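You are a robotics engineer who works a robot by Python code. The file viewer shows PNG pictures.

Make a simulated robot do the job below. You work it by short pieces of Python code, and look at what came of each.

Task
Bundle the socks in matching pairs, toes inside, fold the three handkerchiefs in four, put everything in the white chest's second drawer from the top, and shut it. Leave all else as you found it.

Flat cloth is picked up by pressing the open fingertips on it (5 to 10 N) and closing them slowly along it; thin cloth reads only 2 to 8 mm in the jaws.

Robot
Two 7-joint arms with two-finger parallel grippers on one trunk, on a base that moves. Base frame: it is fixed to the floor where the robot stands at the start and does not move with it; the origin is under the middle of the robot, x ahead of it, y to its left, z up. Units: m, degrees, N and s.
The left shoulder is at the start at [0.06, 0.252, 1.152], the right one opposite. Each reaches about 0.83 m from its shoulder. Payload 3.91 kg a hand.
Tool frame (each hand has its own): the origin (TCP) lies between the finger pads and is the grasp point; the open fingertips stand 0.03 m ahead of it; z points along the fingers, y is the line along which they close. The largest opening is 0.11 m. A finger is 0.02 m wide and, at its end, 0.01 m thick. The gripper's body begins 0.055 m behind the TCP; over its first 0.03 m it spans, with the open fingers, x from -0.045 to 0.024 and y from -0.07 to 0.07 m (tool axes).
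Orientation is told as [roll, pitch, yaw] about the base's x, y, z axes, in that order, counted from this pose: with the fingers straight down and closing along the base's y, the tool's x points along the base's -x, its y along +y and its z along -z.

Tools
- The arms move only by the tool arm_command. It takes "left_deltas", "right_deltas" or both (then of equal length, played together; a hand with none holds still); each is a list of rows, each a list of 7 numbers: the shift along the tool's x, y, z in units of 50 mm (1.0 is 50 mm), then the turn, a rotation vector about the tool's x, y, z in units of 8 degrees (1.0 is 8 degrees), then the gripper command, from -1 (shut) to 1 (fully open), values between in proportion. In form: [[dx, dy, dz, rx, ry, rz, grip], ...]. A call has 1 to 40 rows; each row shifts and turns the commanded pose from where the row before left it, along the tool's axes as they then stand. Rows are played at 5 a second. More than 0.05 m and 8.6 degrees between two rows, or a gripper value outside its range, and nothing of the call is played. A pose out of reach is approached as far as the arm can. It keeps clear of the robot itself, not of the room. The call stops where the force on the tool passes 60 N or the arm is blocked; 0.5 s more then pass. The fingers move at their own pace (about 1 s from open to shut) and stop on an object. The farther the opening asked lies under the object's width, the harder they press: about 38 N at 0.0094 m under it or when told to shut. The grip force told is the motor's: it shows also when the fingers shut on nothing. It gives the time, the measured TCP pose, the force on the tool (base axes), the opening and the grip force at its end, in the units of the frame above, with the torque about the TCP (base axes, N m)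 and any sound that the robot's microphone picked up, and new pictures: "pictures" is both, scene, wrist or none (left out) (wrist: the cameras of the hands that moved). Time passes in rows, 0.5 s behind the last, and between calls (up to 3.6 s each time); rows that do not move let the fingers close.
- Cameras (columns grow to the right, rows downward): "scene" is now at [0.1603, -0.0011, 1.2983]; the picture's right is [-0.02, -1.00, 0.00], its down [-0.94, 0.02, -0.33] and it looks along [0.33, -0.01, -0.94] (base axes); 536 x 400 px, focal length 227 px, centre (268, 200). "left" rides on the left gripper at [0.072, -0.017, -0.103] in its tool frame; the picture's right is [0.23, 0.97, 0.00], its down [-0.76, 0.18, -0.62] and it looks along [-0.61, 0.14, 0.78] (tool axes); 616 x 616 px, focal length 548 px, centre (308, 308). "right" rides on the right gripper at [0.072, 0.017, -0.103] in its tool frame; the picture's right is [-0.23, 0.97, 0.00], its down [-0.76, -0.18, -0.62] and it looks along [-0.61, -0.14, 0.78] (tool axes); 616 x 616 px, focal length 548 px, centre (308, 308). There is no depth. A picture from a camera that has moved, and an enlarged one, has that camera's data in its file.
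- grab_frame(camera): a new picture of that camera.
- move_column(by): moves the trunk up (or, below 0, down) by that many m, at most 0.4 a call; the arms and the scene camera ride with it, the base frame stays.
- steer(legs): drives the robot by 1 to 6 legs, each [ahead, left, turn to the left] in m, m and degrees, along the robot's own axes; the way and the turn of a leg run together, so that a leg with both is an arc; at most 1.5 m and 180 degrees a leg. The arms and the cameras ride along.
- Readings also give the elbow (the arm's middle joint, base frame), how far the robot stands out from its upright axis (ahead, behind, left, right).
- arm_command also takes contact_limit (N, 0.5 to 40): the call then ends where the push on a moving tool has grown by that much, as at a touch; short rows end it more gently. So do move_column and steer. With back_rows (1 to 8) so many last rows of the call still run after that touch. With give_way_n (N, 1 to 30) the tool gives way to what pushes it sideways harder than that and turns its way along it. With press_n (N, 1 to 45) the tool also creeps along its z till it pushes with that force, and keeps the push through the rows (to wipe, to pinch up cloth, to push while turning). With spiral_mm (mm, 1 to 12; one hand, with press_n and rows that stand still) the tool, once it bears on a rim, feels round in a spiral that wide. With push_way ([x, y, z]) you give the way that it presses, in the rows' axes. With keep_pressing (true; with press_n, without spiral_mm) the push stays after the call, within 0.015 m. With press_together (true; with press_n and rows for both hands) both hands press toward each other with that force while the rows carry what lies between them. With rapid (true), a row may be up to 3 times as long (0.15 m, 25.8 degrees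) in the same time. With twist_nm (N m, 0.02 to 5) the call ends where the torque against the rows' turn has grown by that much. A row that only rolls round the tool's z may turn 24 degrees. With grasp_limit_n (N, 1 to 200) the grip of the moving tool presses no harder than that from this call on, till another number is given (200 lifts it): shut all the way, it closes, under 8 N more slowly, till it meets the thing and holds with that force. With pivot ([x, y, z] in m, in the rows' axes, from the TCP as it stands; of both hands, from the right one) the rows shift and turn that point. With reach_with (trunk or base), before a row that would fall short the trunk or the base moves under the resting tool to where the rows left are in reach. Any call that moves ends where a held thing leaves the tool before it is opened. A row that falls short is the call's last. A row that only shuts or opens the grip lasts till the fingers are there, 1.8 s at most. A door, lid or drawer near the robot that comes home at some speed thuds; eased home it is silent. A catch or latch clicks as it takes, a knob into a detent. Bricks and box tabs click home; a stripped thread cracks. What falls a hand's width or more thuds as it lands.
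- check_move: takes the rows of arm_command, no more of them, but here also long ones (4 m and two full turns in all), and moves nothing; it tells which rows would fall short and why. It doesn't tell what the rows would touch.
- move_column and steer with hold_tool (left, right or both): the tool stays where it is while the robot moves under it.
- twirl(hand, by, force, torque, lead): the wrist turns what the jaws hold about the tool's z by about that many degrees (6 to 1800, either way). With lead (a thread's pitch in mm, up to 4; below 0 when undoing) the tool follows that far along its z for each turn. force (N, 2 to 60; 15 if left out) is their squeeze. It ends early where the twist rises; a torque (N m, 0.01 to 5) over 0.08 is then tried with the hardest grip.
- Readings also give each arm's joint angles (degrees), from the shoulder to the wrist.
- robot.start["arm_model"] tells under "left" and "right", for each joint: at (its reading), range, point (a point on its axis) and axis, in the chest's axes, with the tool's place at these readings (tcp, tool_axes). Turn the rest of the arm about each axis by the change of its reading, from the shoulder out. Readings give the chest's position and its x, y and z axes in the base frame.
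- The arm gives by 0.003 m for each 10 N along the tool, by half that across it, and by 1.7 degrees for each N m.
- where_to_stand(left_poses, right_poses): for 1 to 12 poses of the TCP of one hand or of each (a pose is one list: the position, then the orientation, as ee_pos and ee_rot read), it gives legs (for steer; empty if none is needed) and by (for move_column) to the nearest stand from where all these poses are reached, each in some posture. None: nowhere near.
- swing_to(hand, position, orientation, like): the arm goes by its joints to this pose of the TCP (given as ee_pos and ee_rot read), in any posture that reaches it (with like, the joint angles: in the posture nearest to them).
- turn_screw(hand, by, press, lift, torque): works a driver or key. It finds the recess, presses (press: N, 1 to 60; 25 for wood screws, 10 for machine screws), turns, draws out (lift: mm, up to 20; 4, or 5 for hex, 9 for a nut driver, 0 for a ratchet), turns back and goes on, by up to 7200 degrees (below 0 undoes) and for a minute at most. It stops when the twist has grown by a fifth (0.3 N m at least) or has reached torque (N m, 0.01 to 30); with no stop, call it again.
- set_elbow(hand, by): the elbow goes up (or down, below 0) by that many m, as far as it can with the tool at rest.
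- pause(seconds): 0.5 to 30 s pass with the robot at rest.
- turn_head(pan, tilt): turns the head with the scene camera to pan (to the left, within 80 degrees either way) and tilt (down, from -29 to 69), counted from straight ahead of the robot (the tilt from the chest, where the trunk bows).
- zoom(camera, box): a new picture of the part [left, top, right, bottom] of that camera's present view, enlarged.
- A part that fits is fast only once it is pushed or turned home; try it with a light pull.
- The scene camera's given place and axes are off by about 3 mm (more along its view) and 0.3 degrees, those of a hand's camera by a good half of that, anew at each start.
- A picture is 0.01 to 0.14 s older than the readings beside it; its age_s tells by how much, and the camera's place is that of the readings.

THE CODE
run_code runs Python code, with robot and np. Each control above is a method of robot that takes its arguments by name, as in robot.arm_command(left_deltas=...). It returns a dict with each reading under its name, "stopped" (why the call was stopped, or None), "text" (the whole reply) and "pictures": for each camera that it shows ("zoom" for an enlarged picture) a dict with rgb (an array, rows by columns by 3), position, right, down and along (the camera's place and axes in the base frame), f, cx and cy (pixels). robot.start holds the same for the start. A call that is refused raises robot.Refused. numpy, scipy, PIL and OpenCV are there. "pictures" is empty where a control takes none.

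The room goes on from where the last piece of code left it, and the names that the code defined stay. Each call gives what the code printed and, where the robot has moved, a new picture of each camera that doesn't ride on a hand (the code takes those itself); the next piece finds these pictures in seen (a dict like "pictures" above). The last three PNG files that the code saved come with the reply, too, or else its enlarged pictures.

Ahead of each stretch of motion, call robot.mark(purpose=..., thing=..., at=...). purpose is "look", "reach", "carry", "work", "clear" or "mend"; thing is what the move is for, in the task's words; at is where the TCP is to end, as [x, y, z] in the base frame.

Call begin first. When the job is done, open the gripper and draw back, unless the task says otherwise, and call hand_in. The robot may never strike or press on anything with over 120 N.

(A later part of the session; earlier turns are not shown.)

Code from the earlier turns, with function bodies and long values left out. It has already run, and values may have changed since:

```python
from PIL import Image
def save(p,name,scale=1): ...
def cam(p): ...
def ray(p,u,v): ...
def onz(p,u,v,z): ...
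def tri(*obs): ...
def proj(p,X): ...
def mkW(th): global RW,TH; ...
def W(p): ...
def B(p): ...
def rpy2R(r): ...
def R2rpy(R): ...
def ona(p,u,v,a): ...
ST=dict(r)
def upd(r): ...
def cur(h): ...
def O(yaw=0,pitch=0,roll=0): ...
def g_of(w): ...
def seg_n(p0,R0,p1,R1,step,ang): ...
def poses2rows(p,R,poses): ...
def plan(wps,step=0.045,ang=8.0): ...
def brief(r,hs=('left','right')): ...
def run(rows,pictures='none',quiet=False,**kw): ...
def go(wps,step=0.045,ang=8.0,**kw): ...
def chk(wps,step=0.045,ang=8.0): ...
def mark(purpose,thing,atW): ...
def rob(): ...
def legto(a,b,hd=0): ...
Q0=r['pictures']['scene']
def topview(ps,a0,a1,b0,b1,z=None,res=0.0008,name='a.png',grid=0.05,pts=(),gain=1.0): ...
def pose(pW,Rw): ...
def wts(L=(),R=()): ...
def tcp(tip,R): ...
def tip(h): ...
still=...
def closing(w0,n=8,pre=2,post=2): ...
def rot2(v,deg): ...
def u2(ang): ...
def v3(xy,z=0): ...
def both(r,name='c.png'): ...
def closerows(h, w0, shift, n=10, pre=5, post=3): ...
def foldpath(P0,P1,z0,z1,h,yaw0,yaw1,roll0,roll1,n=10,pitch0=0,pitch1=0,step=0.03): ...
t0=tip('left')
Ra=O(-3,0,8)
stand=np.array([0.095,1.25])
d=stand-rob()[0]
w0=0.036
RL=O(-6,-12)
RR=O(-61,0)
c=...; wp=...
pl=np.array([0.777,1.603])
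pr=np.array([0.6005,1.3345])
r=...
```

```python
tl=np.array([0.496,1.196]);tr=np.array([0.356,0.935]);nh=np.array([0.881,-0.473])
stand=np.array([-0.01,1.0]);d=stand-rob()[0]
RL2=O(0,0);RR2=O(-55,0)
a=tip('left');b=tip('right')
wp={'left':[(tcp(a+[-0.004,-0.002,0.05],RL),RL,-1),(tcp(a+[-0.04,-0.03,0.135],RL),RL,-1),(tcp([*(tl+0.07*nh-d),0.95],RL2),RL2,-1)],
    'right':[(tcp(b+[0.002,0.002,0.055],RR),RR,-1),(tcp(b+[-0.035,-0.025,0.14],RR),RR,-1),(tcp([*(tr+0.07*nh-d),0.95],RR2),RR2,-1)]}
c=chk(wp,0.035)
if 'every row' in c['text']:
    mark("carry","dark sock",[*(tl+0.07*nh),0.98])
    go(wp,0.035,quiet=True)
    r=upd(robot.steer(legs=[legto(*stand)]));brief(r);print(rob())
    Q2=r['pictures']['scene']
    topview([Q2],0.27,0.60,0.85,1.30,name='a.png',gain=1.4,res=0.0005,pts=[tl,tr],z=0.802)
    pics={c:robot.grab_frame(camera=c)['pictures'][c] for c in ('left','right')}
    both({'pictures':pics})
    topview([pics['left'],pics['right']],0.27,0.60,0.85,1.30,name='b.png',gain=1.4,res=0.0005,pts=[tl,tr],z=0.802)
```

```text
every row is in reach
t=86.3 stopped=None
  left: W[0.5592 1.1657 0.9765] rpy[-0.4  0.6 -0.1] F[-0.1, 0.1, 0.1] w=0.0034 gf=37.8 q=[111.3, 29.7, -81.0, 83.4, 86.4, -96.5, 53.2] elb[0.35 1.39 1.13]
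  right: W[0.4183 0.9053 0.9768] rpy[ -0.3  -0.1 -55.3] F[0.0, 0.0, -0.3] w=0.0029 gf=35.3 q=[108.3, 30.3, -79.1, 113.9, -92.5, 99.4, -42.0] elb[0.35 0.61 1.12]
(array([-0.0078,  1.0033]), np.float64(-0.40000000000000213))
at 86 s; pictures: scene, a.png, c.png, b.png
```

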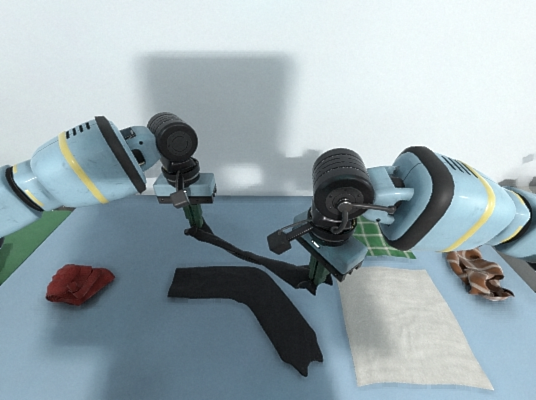

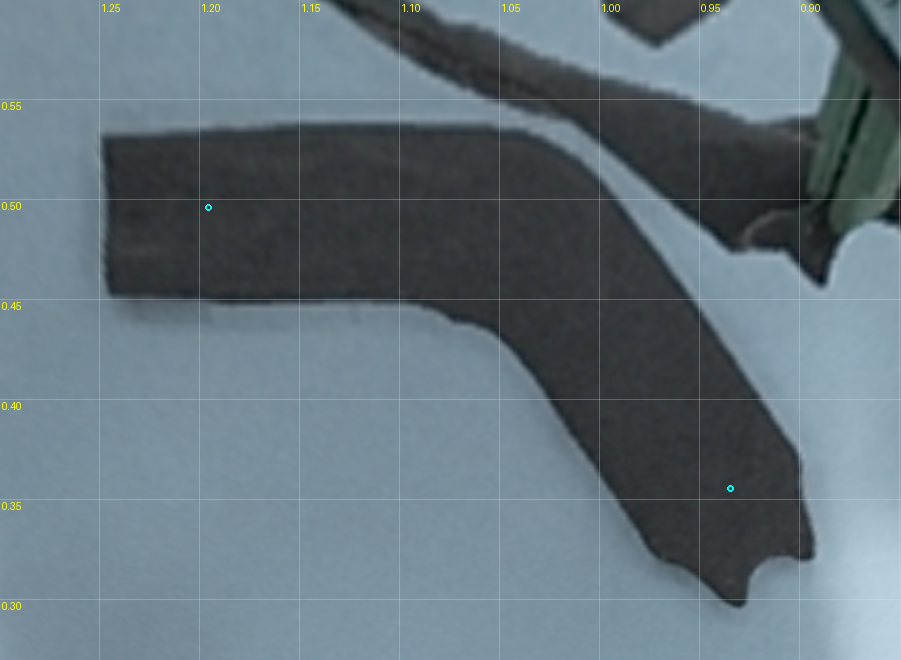

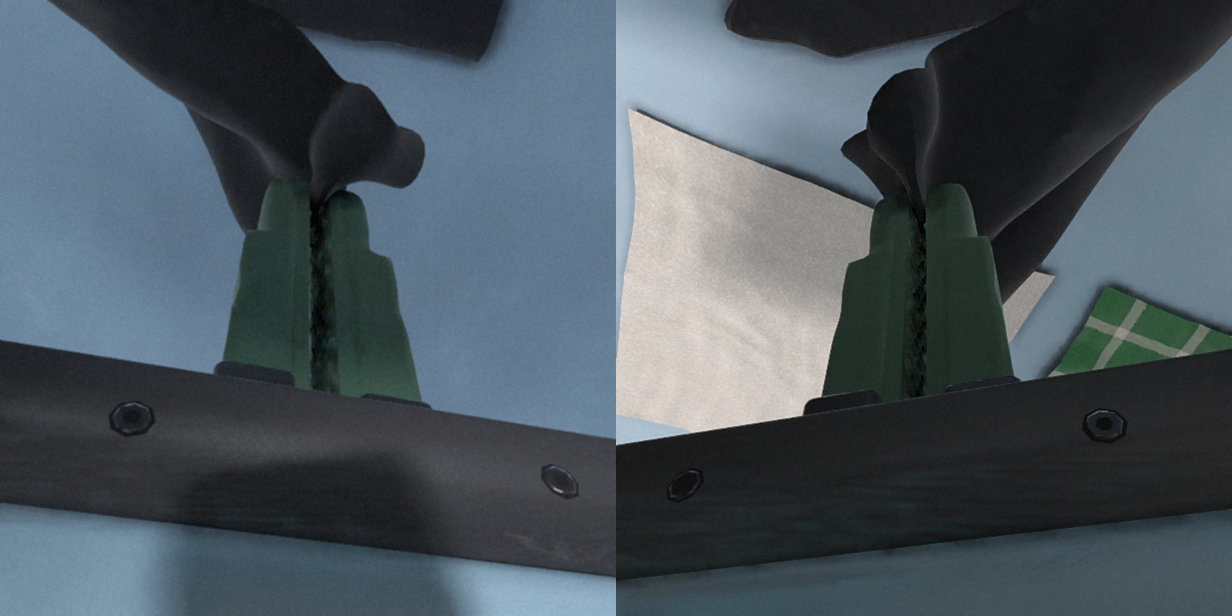

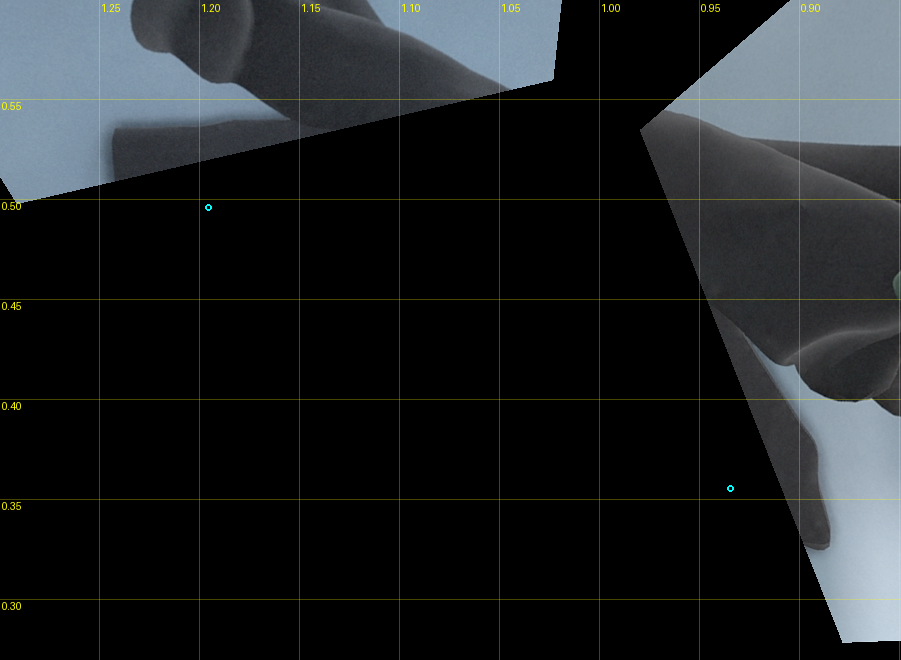

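```python
tl=np.array([0.496,1.197]);tr=np.array([0.356,0.9335])
arc=[(0.064,0.112),(0.032,0.08),(0.009,0.043),(0,0.010)]
wp={'left':[(tcp([*(tl+o*nh),0.803+z],RL2),RL2,-1,0.02) for o,z in arc],'right':[(tcp([*(tr+o*nh),0.800+z],RR2),RR2,-1,0.02) for o,z in arc]}
c=chk(wp)
def openrows(h,w1,shift,n=7,pre=4,post=1):
    R=cur(h)[1];d=R.T@np.array(shift,float)/n/0.05
    return still(-1,pre)+[[*map(float,d),0,0,0,g_of(0.004+(w1-0.004)*k/n)] for k in range(1,n+1)]+still(g_of(w1),post)
if 'every row' in c['text']:
    mark("carry","dark sock",[*tl,0.84])
    r=go(wp,pictures='wrist');both(r,'a.png')
    r=run({'left_deltas':openrows('left',0.042,v3(0.019*u2(90))),'right_deltas':openrows('right',0.042,v3(-0.019*u2(35)))},press_n=3,pictures='wrist');both(r);print(tip('left'),tip('right'))
```

```text
every row is in reach
t=88.9 stopped=None
  left: W[0.4954 1.1965 0.8429] rpy[ 0.1  0.  -0.1] F[0.0, 0.1, 0.4] w=0.0034 gf=38.2 q=[97.7, 39.6, -86.4, 98.3, 75.4, -84.5, 59.0] elb[0.31 1.44 1.07]
  right: W[0.3556 0.9319 0.8403] rpy[ -0.1   0.1 -55. ] F[0.0, -0.2, -0.2] w=0.0029 gf=35.2 q=[94.1, 27.3, -90.5, 119.2, -111.3, 90.3, -33.2] elb[0.34 0.62 1.04]
  left joints allow a turn about the tool's z of: [230.0, -110.0]
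  right joints allow a turn about the tool's z of: [220.0, -140.0]
t=91.9 stopped=None
  left: W[0.495  1.2144 0.837 ] rpy[-0.1  0.  -0.1] F[0.3, -0.4, 1.8] w=0.0421 gf=0.3 q=[96.8, 41.9, -86.1, 98.4, 75.1, -83.5, 56.8] elb[0.3  1.45 1.07]
  right: W[0.3401 0.9214 0.8338] rpy[  0.1   0.1 -55. ] F[0.6, 0.1, 2.3] w=0.0424 gf=0.1 q=[92.9, 29.4, -91.5, 122.6, -113.2, 89.9, -31.7] elb[0.33 0.61 1.03]
  left joints allow a turn about the tool's z of: [230.0, -120.0]
  right joints allow a turn about the tool's z of: [220.0, -150.0]
[0.495  1.2143 0.807 ] [0.3401 0.9215 0.8038]
at 92 s; pictures: scene, a.png, c.png
```

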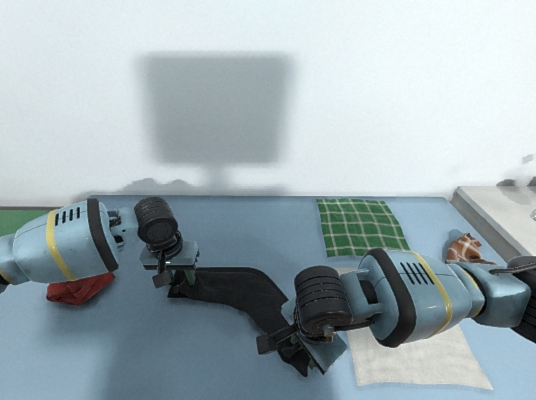

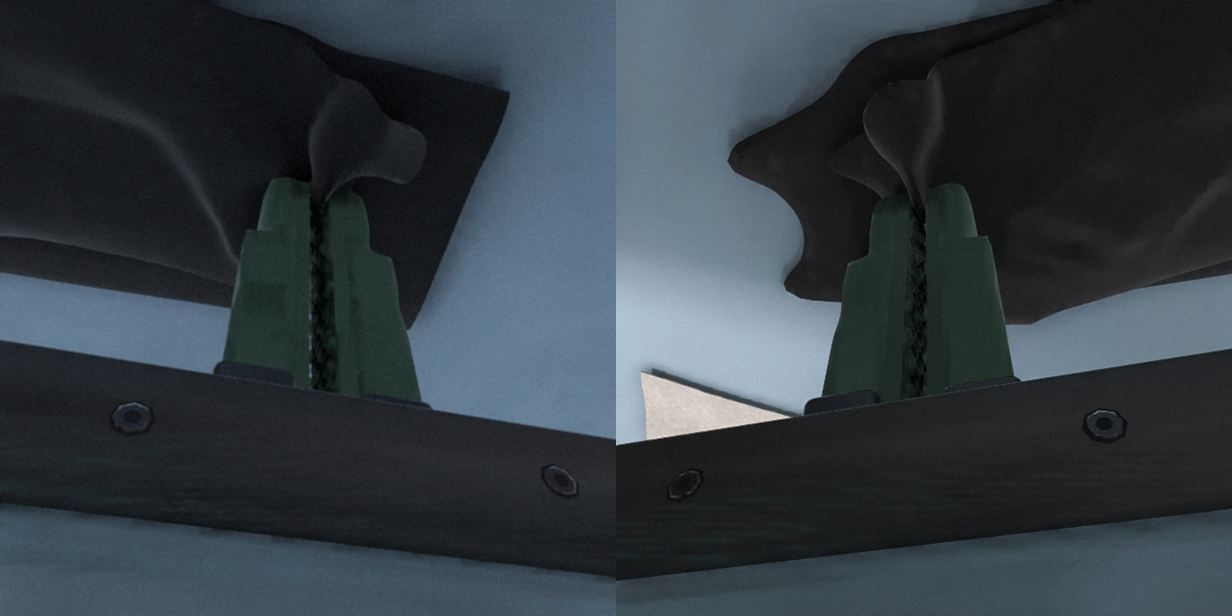

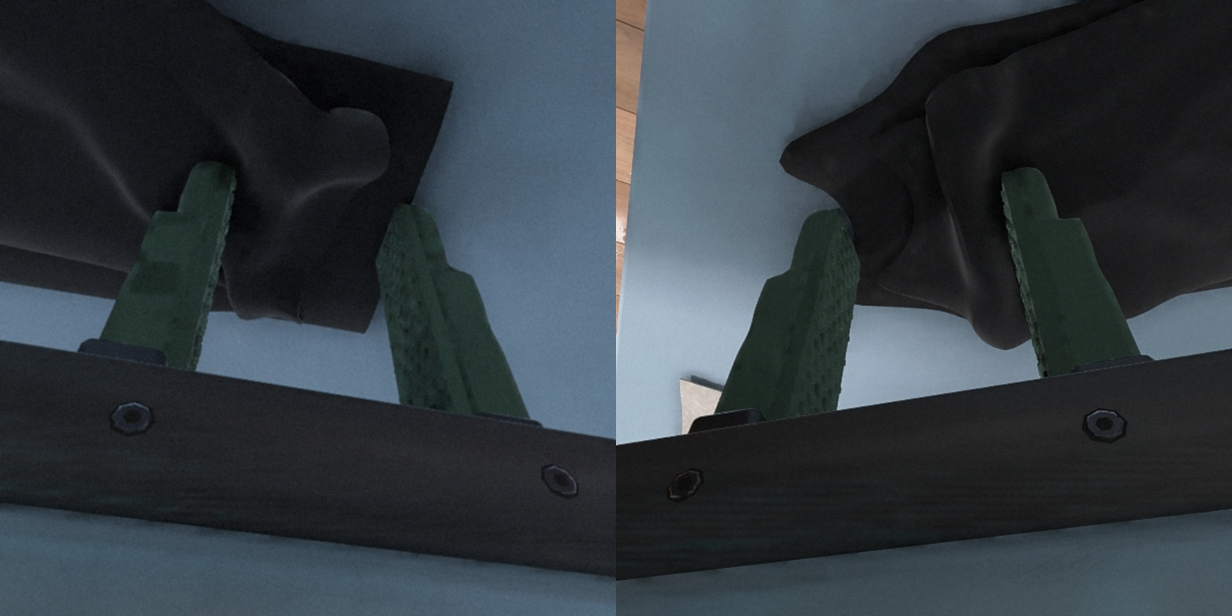

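```python
topview([r['pictures']['left']],0.43,0.56,1.14,1.27,name='a.png',gain=1.8,z=0.805,res=0.0003,grid=0.02)
topview([r['pictures']['right']],0.28,0.41,0.86,0.99,name='b.png',gain=1.8,z=0.802,res=0.0003,grid=0.02)
Z=robot.zoom(camera='scene',box=[160,245,340,380])['pictures']['zoom']
topview([Z],0.27,0.60,0.85,1.30,name='c.png',gain=1.8,res=0.0005,z=0.803);
```

```text
at 92 s; pictures: a.png, b.png, c.png
```

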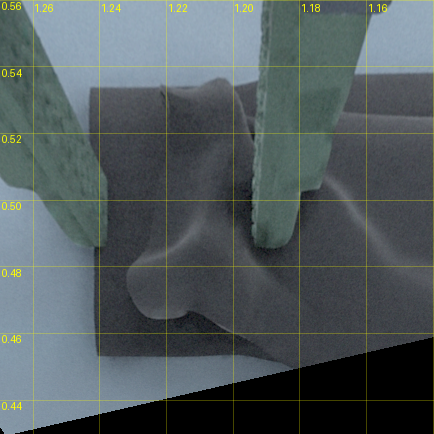

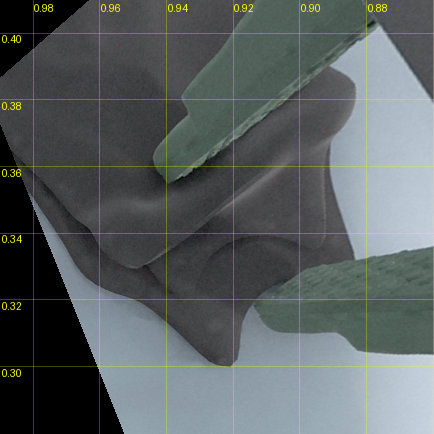

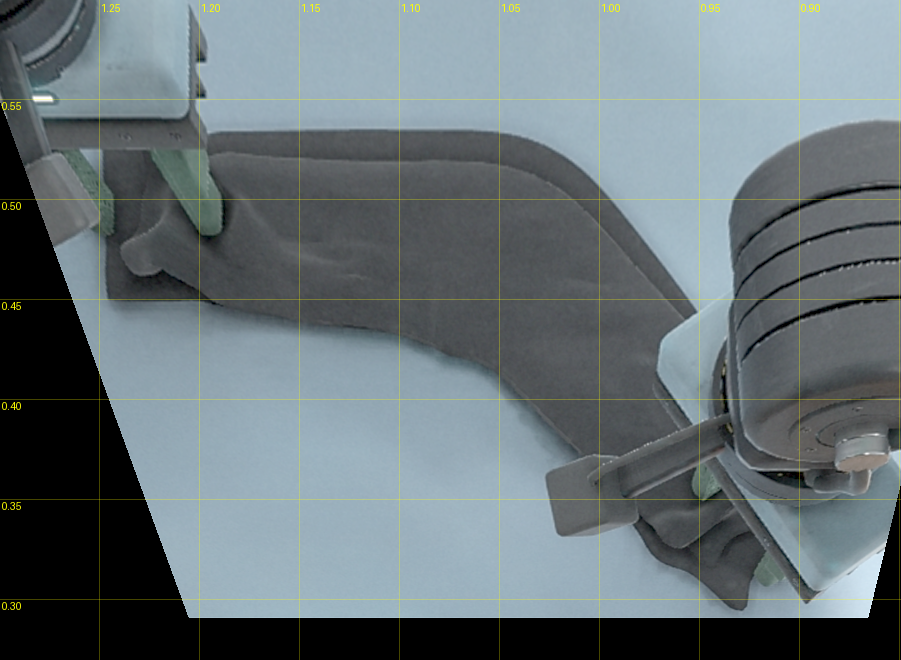

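```python
T=np.array([0.323,0.909]);fin=u2(37);w0=0.045;ctr=T+0.0335*fin
RR=O(-53,0,4)
a=tip('left');b=tip('right')
RLw=O(0,0,-3)
wp={'left':[(tcp(a+[0,0,0.016],RL2),RL2,g_of(0.042),0.012),(tcp([0.495,1.26,0.86],RLw),RLw,g_of(0.042)),(tcp([0.48,1.32,0.89],RLw),RLw,g_of(0.042))],
    'right':[(tcp(b+[0,0,0.018],RR2),RR2,g_of(0.042),0.012),(tcp([*ctr,0.822],RR),RR,g_of(w0)),(tcp([*ctr,0.810],RR),RR,g_of(w0))]}
c=chk(wp)
if 'every row' in c['text']:
    mark("reach","toes of the dark socks",[*ctr,0.84])
    go(wp,quiet=True)
    mark("work","toes of the dark socks",[*(ctr+0.019*fin),0.832])
    r=run({'right_deltas':closerows('right',w0,v3(0.019*fin),n=7,post=4)},press_n=7,pictures='wrist');print(tip('right'))
    im=r['pictures']['right']['rgb'];Image.fromarray((255*(im/255.)**0.6).astype(np.uint8)).save('c.png')
```

```text
every row is in reach
t=96.8 stopped=None
  right: W[0.3631 0.9396 0.8329] rpy[  4.2   0.1 -53. ] F[-0.8, -1.4, 6.7] w=0.0046 gf=33.3 q=[93.0, 27.5, -91.0, 119.3, -116.2, 87.4, -34.9] elb[0.34 0.62 1.03]
  left_mean force: [0.01, 0.07, 0.19]
  right_mean force: [-0.97, -1.23, 6.56]
  right joints allow a turn about the tool's z of: [220.0, -150.0]
[0.3648 0.9409 0.803 ]
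at 98 s; pictures: scene, c.png
```

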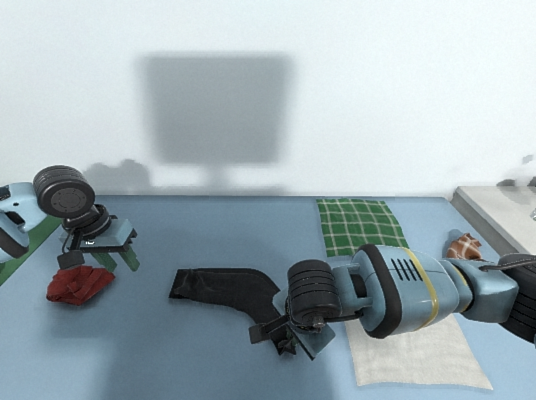

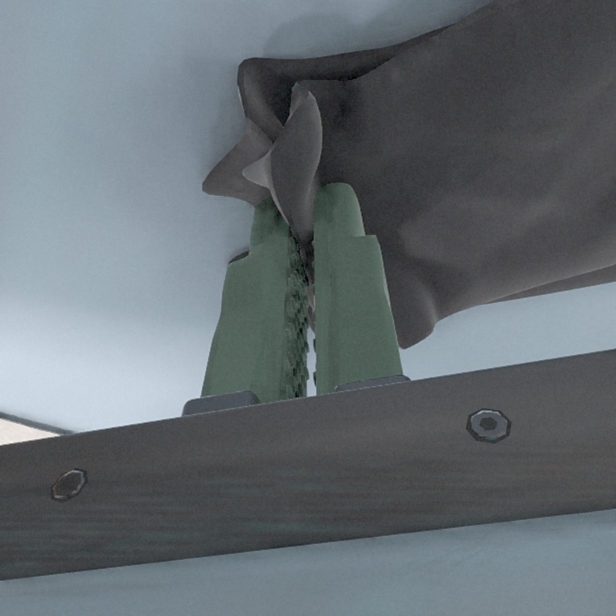

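```python
def bright(p,g=0.6): return (255*(p['rgb']/255.)**g).astype(np.uint8)
P0_=tip('right')[:2];P1_=np.array([0.483,1.083])
wp={'right':foldpath(P0_,P1_,0.805,0.819,0.062,-53,-22,4,-16)}
c=chk(wp)
if 'every row' in c['text']:
    mark("work","toes of the dark socks",[*P1_,0.848])
    r=go(wp,pictures='wrist');print(tip('right'))
    Image.fromarray(bright(r['pictures']['right'])).save('c.png')
```

```text
every row is in reach
t=100.5 stopped=None
  right: W[0.4859 1.0901 0.8475] rpy[-16.   -0.2 -22.3] F[-0.1, 0.1, 0.0] w=0.0043 gf=32.4 q=[102.2, -17.1, -93.9, 46.9, -100.2, 97.5, -92.6] elb[0.35 0.88 1.08]
  right hand out of reach, approached as far as the arm can: row 12 (row 12: the arm would meet the robot's body; short by 0.003 m and 0.0 degrees)
  right joints allow a turn about the tool's z of: [260.0, -60.0]
[0.4829 1.0824 0.8187]
at 100 s; pictures: scene, c.png
```

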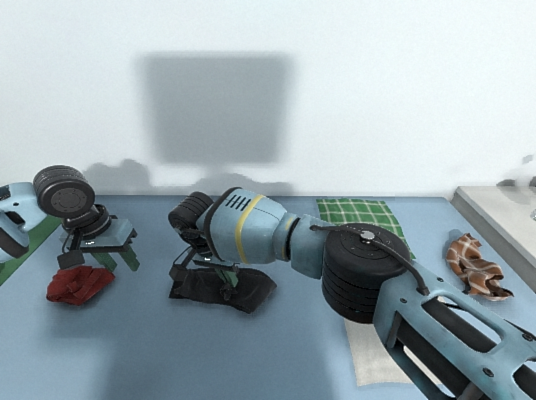

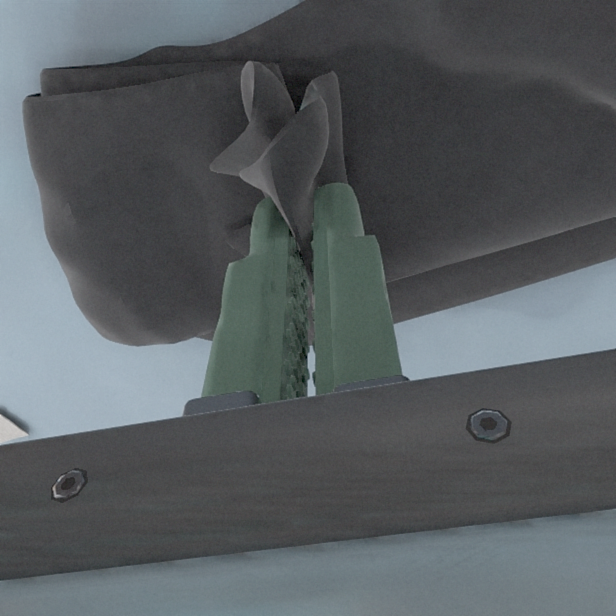

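```python
b=tip('right');Rb=O(-22,0,-8)
w0=0.048;ctr=np.array([0.493,1.208]);RL=O(0,0,-3)
wp={'right':[(tcp(b+[0,0,0.003],Rb),Rb,g_of(0.03),0.001),(None,None,None),(tcp(b+[0,0,0.05],O(-22)),O(-22),g_of(0.03),0.025),(tcp([0.44,0.76,0.92],O(-10)),O(-10),g_of(0.036))],
    'left':[(None,None,None),(None,None,None),(None,None,None),(tcp([*ctr,0.845],RL),RL,g_of(w0))]}
c=chk(wp)
if 'every row' in c['text']:
    mark("clear","toes of the dark socks",[0.44,0.76,0.95])
    r=go(wp,pictures='wrist')
    Z=robot.zoom(camera='scene',box=[160,235,300,340])['pictures']['zoom'];Image.fromarray(bright(Z)).resize((1072,800),Image.LANCZOS).save('b.png')
    topview([r['pictures']['left']],0.42,0.57,1.07,1.27,name='a.png',gain=1.8,z=0.805,res=0.0003,grid=0.02,pts=[ctr])
    topview([Z],0.38,0.57,0.95,1.27,name='c.png',gain=1.8,res=0.0004,z=0.808,grid=0.02)
```

```text
every row is in reach
t=104.4 stopped=None
  right: W[0.4414 0.7602 0.95  ] rpy[ -0.2   0.3 -10. ] F[-0.1, 0.3, -0.3] w=0.0362 gf=0.0 q=[106.9, 52.8, -81.7, 115.5, -93.8, 93.8, -107.8] elb[0.27 0.5  1.12]
  left: W[0.4935 1.2099 0.8747] rpy[-3.  0. -0.] F[0.1, 0.2, 0.3] w=0.0481 gf=0.1 q=[97.9, 43.4, -81.6, 101.2, 78.6, -86.3, 57.0] elb[0.3  1.46 1.08]
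  left joints allow a turn about the tool's z of: [230.0, -120.0]
  right joints allow a turn about the tool's z of: [280.0, -60.0]
at 104 s; pictures: scene, b.png, a.png, c.png
```

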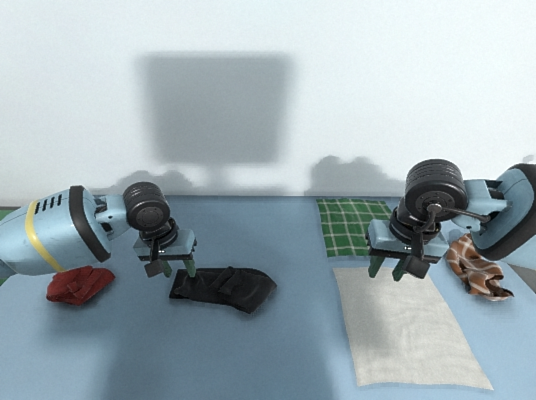

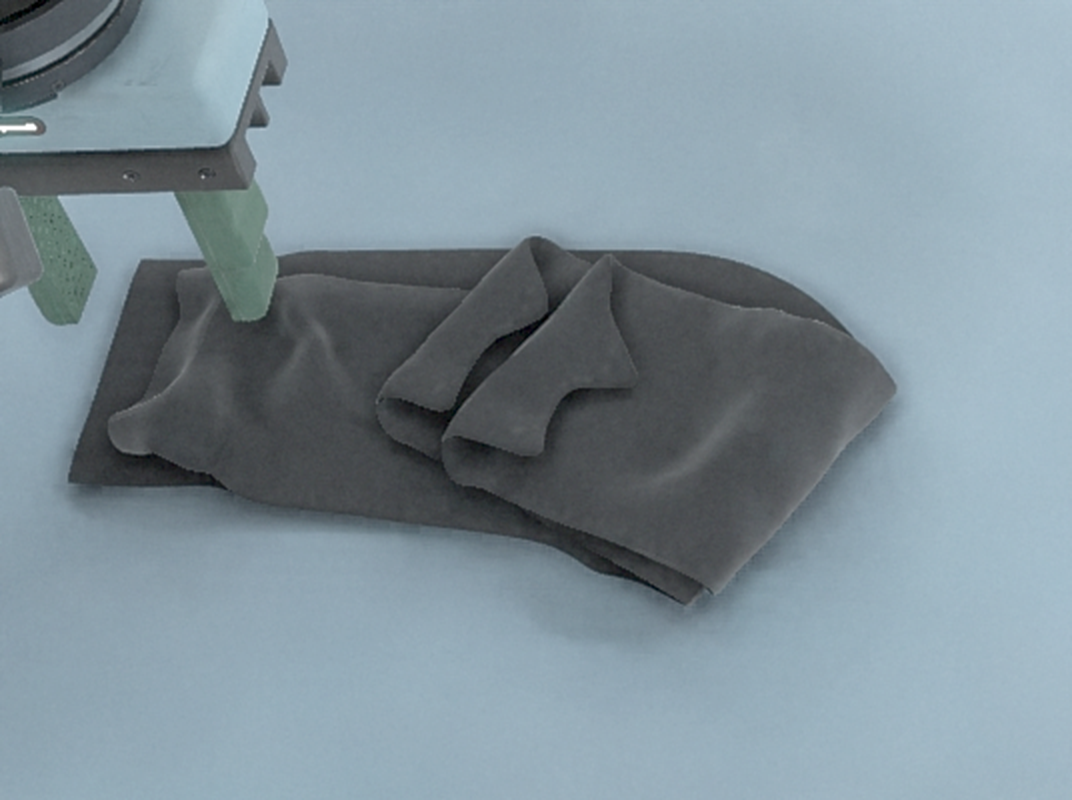

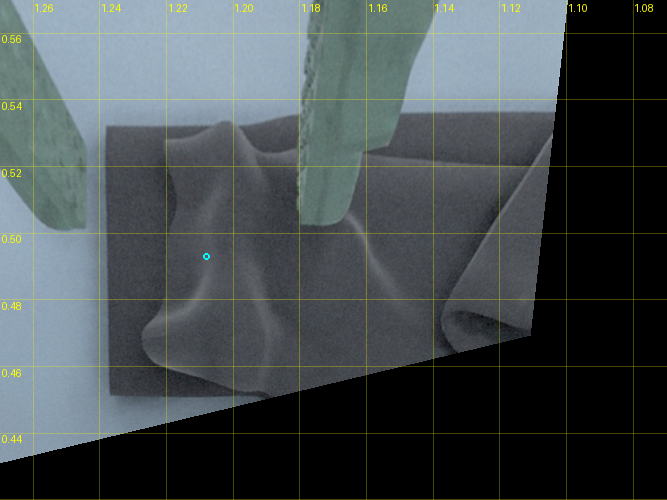

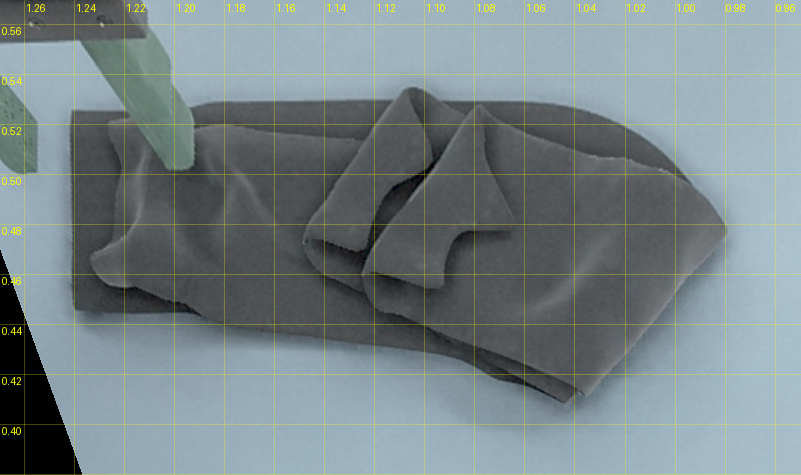

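```python
w0=0.045;ctr=np.array([0.492,1.2065]);RL=O(0,0,-4)
mark("work","cuffs of the dark socks",[0.492,1.187,0.835])
go({'left':[(tcp([*ctr,0.813],RL),RL,g_of(w0),0.018)]},quiet=True)
r=run({'left_deltas':closerows('left',w0,v3(0.019*u2(-90)),n=7,post=4)},press_n=7,pictures='wrist');print(tip('left'))
Image.fromarray(bright(r['pictures']['left'])).save('a.png')
if ST['left_width']>0.0035:
    P0_=tip('left')[:2];P1_=np.array([0.487,1.047])
    wp={'left':foldpath(P0_,P1_,0.807,0.830,0.052,0,-2,-4,24)}
    c=chk(wp)
    if 'every row' in c['text']:
        mark("work","cuffs of the dark socks",[*P1_,0.858])
        r=go(wp,pictures='wrist');print(tip('left'))
        Image.fromarray(bright(r['pictures']['left'])).save('c.png')
```

```text
t=108.7 stopped=None
  left: W[0.4924 1.1886 0.8357] rpy[-3.9  0.3 -0.1] F[-0.8, 1.1, 6.5] w=0.0076 gf=5.8 q=[93.8, 40.0, -82.5, 98.3, 75.2, -82.9, 57.6] elb[0.31 1.44 1.05]
  left_mean force: [-0.52, 1.4, 6.49]
  right_mean force: [0.16, -0.19, -0.06]
  left joints allow a turn about the tool's z of: [230.0, -120.0]
[0.4922 1.1866 0.8058]
every row is in reach
t=111.1 stopped=None
  left: W[0.4874 1.034  0.8545] rpy[24.1 -0.3 -1.5] F[0.0, 0.3, 0.6] w=0.005 gf=38.1 q=[106.5, 2.4, -100.2, 76.2, 76.9, -100.8, 73.9] elb[0.38 1.24 1.1 ]
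  left joints allow a turn about the tool's z of: [240.0, -100.0]
[0.4878 1.0462 0.8271]
at 112 s; pictures: scene, a.png, c.png
```

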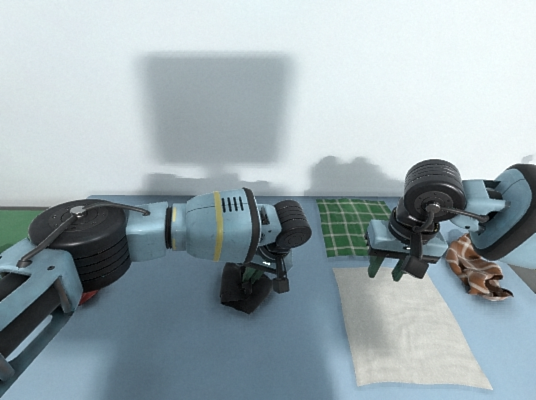

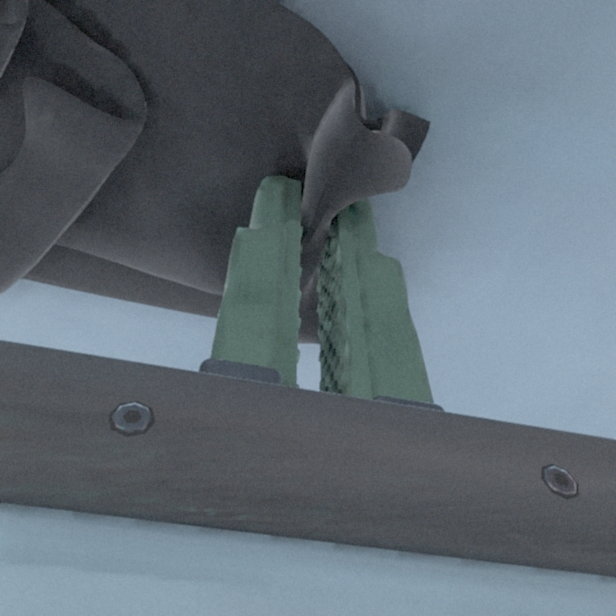

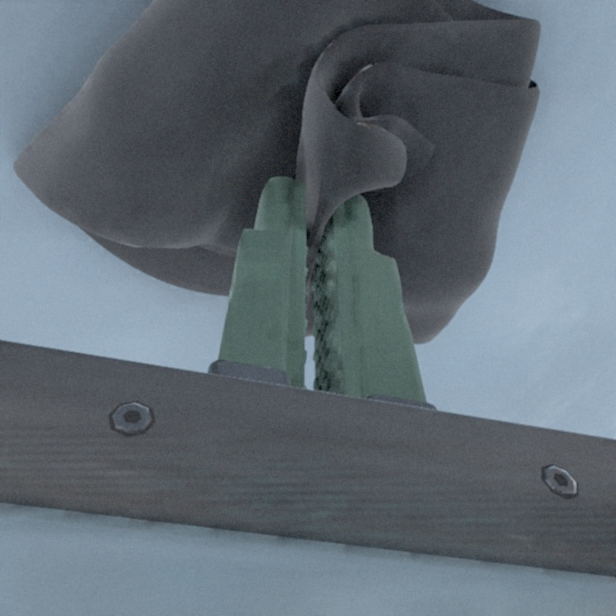

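```python
t0=tip('left');Ra=O(-2,0,8)
(a0,b0),_=rob()
RH=O(-90,0,-2)
wp={'left':[(tcp(t0+[0,-0.015,-0.004],Ra),Ra,g_of(0.035),0.004),(tcp(t0+[0,-0.047,-0.007],Ra),Ra,g_of(0.035),0.01),(tcp(t0+[0.0,-0.055,0.04],Ra),Ra,g_of(0.035),0.03),(tcp([a0+0.52,b0+0.26,0.90],RH),RH,g_of(0.03))],
    'right':[(None,None,None),(None,None,None),(None,None,None),(tcp([a0+0.52,b0-0.26,0.90],RH),RH,g_of(0.03))]}
c=chk(wp)
if 'every row' in c['text']:
    mark("clear","dark socks",[a0+0.52,b0+0.26,0.93])
    r=go(wp)
    Z=robot.zoom(camera='scene',box=[195,245,305,328])['pictures']['zoom'];Image.fromarray(bright(Z)).resize((1072,800),Image.LANCZOS).save('b.png')
    topview([Z],0.38,0.57,0.95,1.17,name='c.png',gain=1.8,res=0.0004,z=0.808,grid=0.02)
```

```text
every row is in reach
t=118.5 stopped=None
  left: W[0.5136 1.2636 0.9292] rpy[ -2.2   0.  -90.5] F[-0.1, 0.0, 0.2] w=0.0291 gf=0.1 q=[110.4, 47.0, -88.7, 96.3, 88.1, -89.4, -41.1] elb[0.3  1.48 1.13]
  right: W[0.5135 0.7428 0.9296] rpy[ -1.7   0.2 -90. ] F[0.5, -0.5, -0.6] w=0.0301 gf=0.1 q=[104.4, 46.5, -80.4, 96.7, -95.8, 93.5, -40.7] elb[0.3  0.53 1.11]
  left joints allow a turn about the tool's z of: [130.0, -210.0]
  right joints allow a turn about the tool's z of: [210.0, -130.0]
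at 118 s; pictures: scene, b.png, c.png
```

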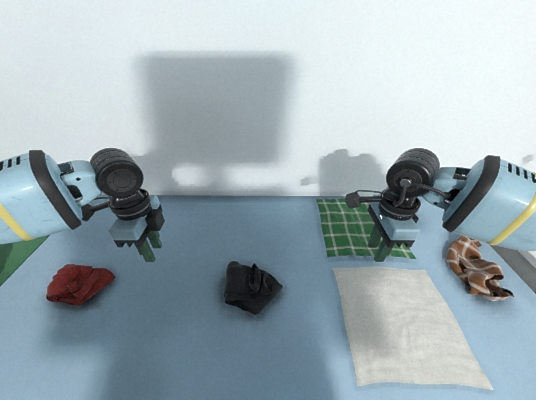

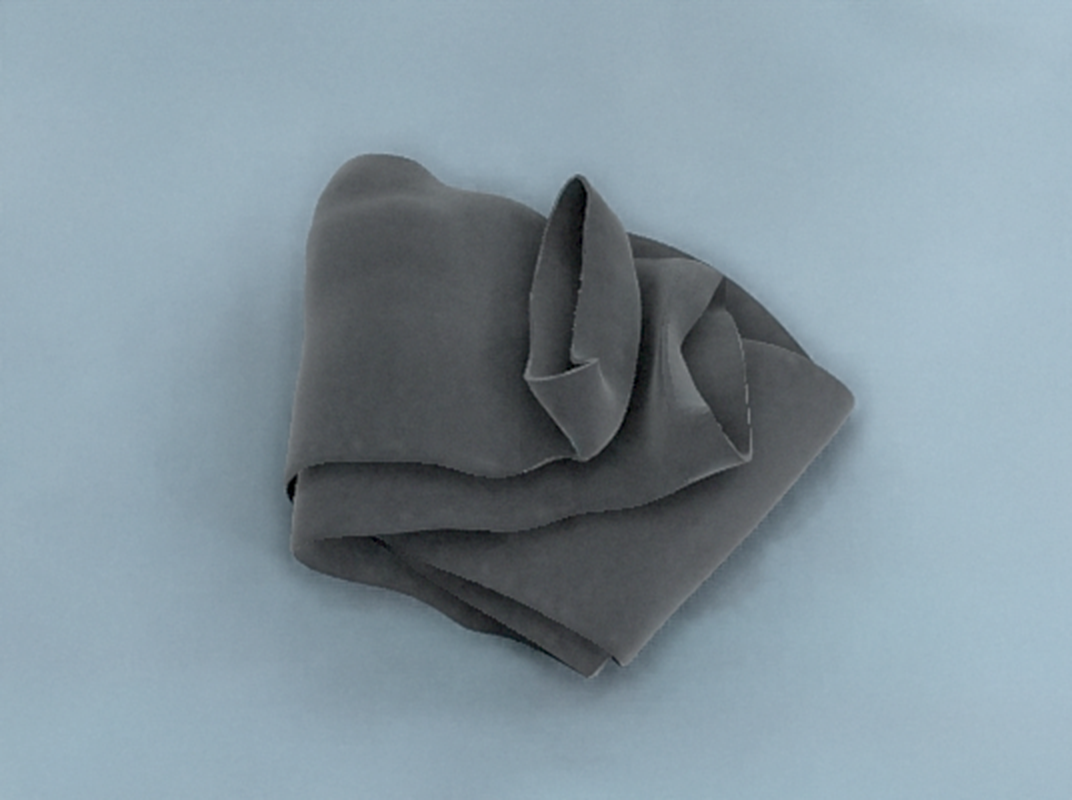

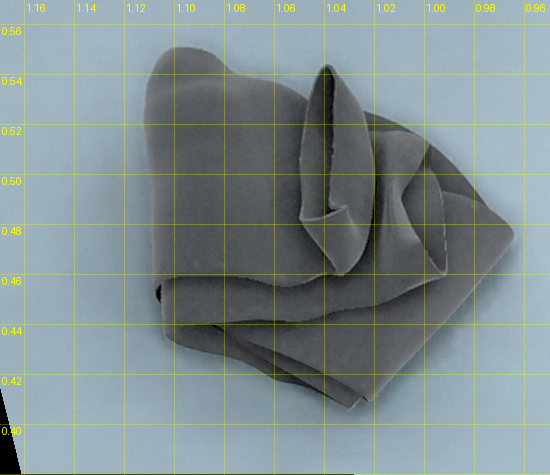

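```python
mark("reach","white handkerchief",[0.51,0.81,0.84])
r=upd(robot.steer(legs=[legto(-0.11,0.705)]));brief(r);print(rob())
Q3=r['pictures']['scene']
Z=robot.zoom(camera='scene',box=[170,170,370,350])['pictures']['zoom']
topview([Q3,Z],0.24,0.86,0.33,0.95,name='a.png',res=0.0007,z=0.801)
Zb=robot.zoom(camera='scene',box=[315,195,395,275])['pictures']['zoom'];save(Zb,'b.png',2)
```

```text
t=121.7 stopped=None
  left: W[0.4136 0.9652 0.9289] rpy[ -2.2   0.  -90.2] F[-0.2, 0.1, 0.2] w=0.0291 gf=0.0 q=[110.4, 46.9, -88.8, 96.3, 88.0, -89.5, -41.0] elb[0.2  1.18 1.13]
  right: W[0.4142 0.4449 0.9301] rpy[ -1.7   0.2 -89.6] F[-0.2, 0.1, -0.3] w=0.0301 gf=0.0 q=[104.4, 46.6, -80.4, 96.8, -95.8, 93.5, -40.7] elb[0.2  0.23 1.11]
(array([-0.1102,  0.7026]), np.float64(0.09999999999999787))
at 122 s; pictures: scene, a.png, b.png
```

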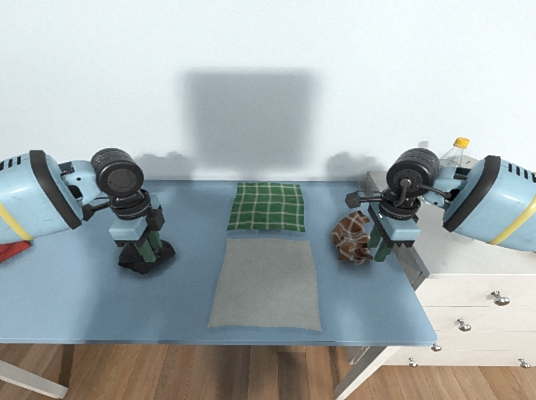

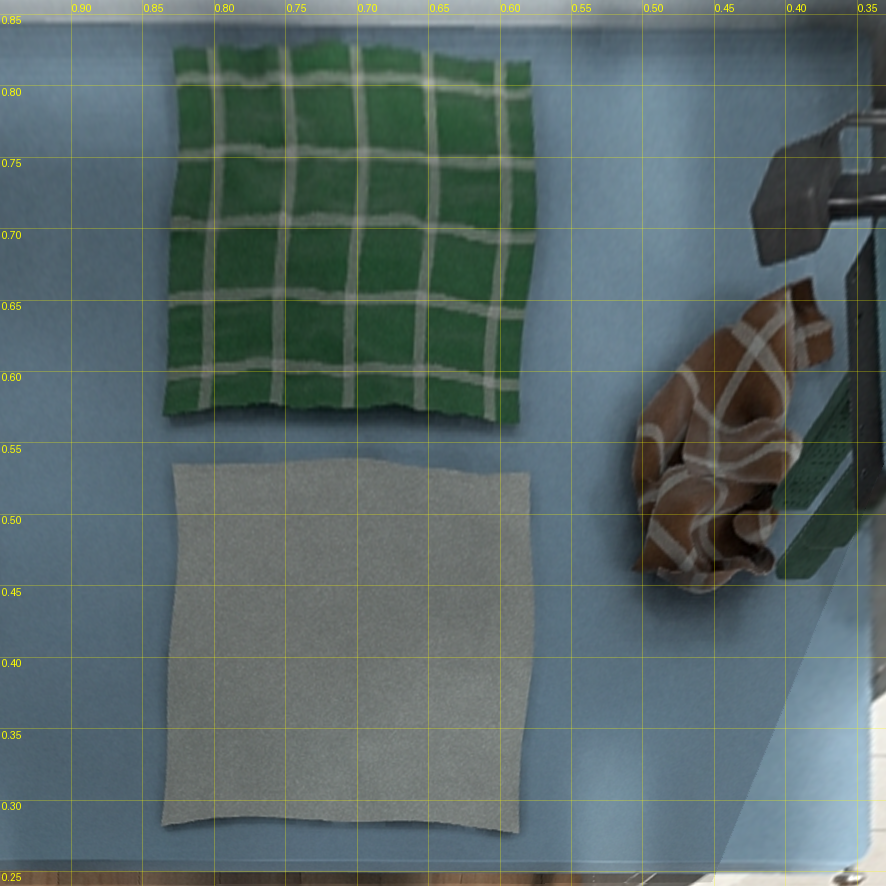

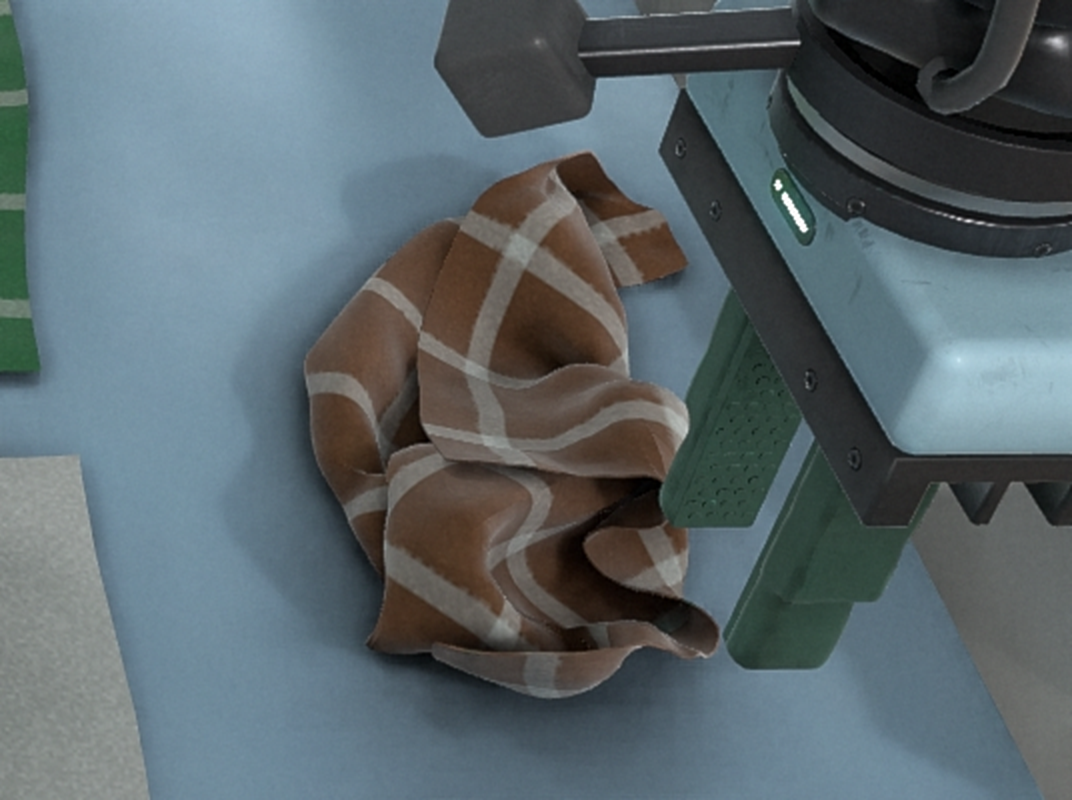

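```python
pl=np.array([0.520,0.805]);pr=np.array([0.513,0.591]);w0=0.028
RH=O(-91,0,-1.5)
wp={'left':[(tcp([*(pl+[-0.02,0.03]),0.87],RH),RH,g_of(w0)),(tcp([*pl,0.83],RH),RH,g_of(w0))],'right':[(tcp([*(pr+[-0.02,-0.02]),0.88],RH),RH,g_of(w0)),(tcp([*pr,0.83],RH),RH,g_of(w0))]}
c=chk(wp)
def handtop(r,cs,z=0.801,half=0.05,name='a.png',gain=1.2,res=0.0002):
    ims=[]
    for h,q in cs.items():
        topview([r['pictures'][h]],q[0]-half,q[0]+half,q[1]-half,q[1]+half,name='tmp_.jpg',z=z,res=res,grid=0.01,pts=[q],gain=gain)
        ims.append(np.array(Image.open('tmp_.jpg'))[:int(2*half/res)-1])
    Image.fromarray(np.hstack(ims)).save(name)
if 'every row' in c['text']:
    r=go(wp,pictures='wrist');both(r)
    handtop(r,{'left':pl,'right':pr})
```

```text
every row is in reach
t=123.4 stopped=None
  left: W[0.5204 0.8041 0.8599] rpy[ -1.7   0.  -91.1] F[-0.1, 0.0, 0.1] w=0.0291 gf=0.1 q=[105.3, 9.9, -90.0, 50.8, 84.4, -83.7, -49.9] elb[0.28 0.98 1.09]
  right: W[0.5143 0.5902 0.8602] rpy[ -1.4   0.1 -91.2] F[0.2, -0.1, 0.1] w=0.0301 gf=0.1 q=[102.2, 13.1, -83.6, 55.9, -101.5, 86.6, -46.3] elb[0.27 0.4  1.08]
  left joints allow a turn about the tool's z of: [120.0, -220.0]
  right joints allow a turn about the tool's z of: [220.0, -120.0]
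at 123 s; pictures: scene, c.png, a.png
```

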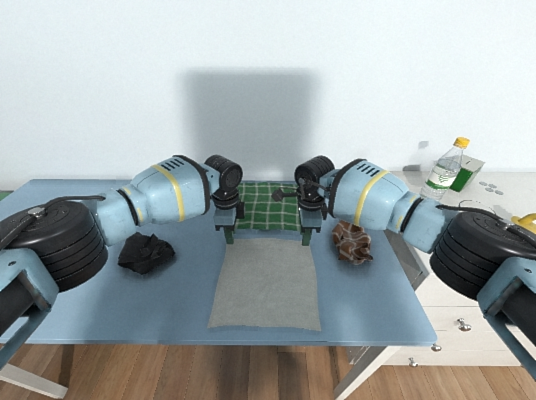

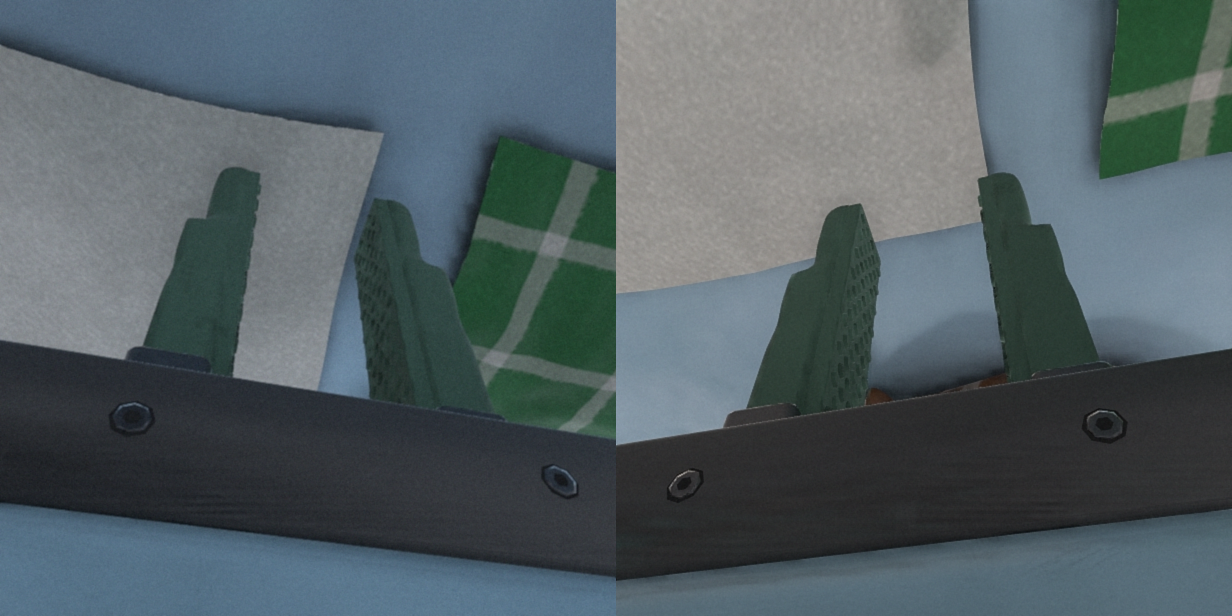

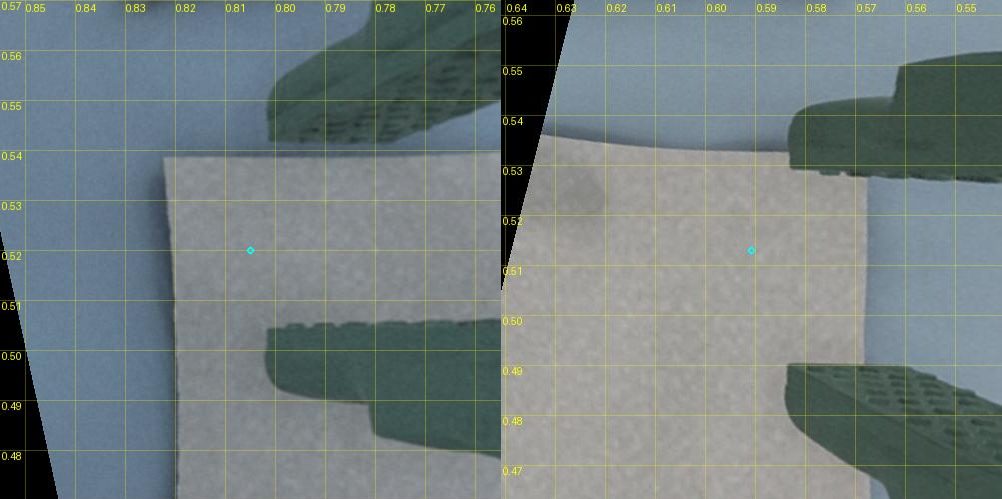

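```python
pl=np.array([0.519,0.806]);pr=np.array([0.5125,0.584]);w0=0.029
mark("work","white handkerchief",[*pl,0.832])
go({'left':[(tcp([*pl,0.809],RH),RH,g_of(w0),0.012)],'right':[(tcp([*pr,0.806],RH),RH,g_of(w0),0.012)]},quiet=True)
r=run({'left_deltas':closerows('left',w0,v3([-0.012,0]),n=5,post=4),'right_deltas':closerows('right',w0,v3([-0.012,0]),n=5,post=4)},press_n=7,pictures='wrist');both(r);print(tip('left'),tip('right'))
```

```text
t=127.4 stopped=None
  left: W[0.5082 0.806  0.8332] rpy[ -1.3  -0.1 -91.1] F[-0.3, 0.1, 8.6] w=0.0 gf=13.6 q=[102.5, 11.6, -90.1, 54.5, 82.2, -81.4, -47.8] elb[0.27 0.99 1.08]
  right: W[0.5016 0.5849 0.8302] rpy[ -1.3   0.2 -90.6] F[1.1, 0.6, 5.3] w=0.0 gf=17.0 q=[99.3, 15.1, -84.6, 59.0, -102.8, 83.9, -45.4] elb[0.27 0.39 1.06]
  left_mean force: [1.13, 0.54, 7.1]
  right_mean force: [1.3, 0.58, 6.41]
  left joints allow a turn about the tool's z of: [120.0, -220.0]
  right joints allow a turn about the tool's z of: [220.0, -120.0]
[0.5075 0.806  0.8032] [0.5009 0.585  0.8002]
at 127 s; pictures: scene, c.png
```

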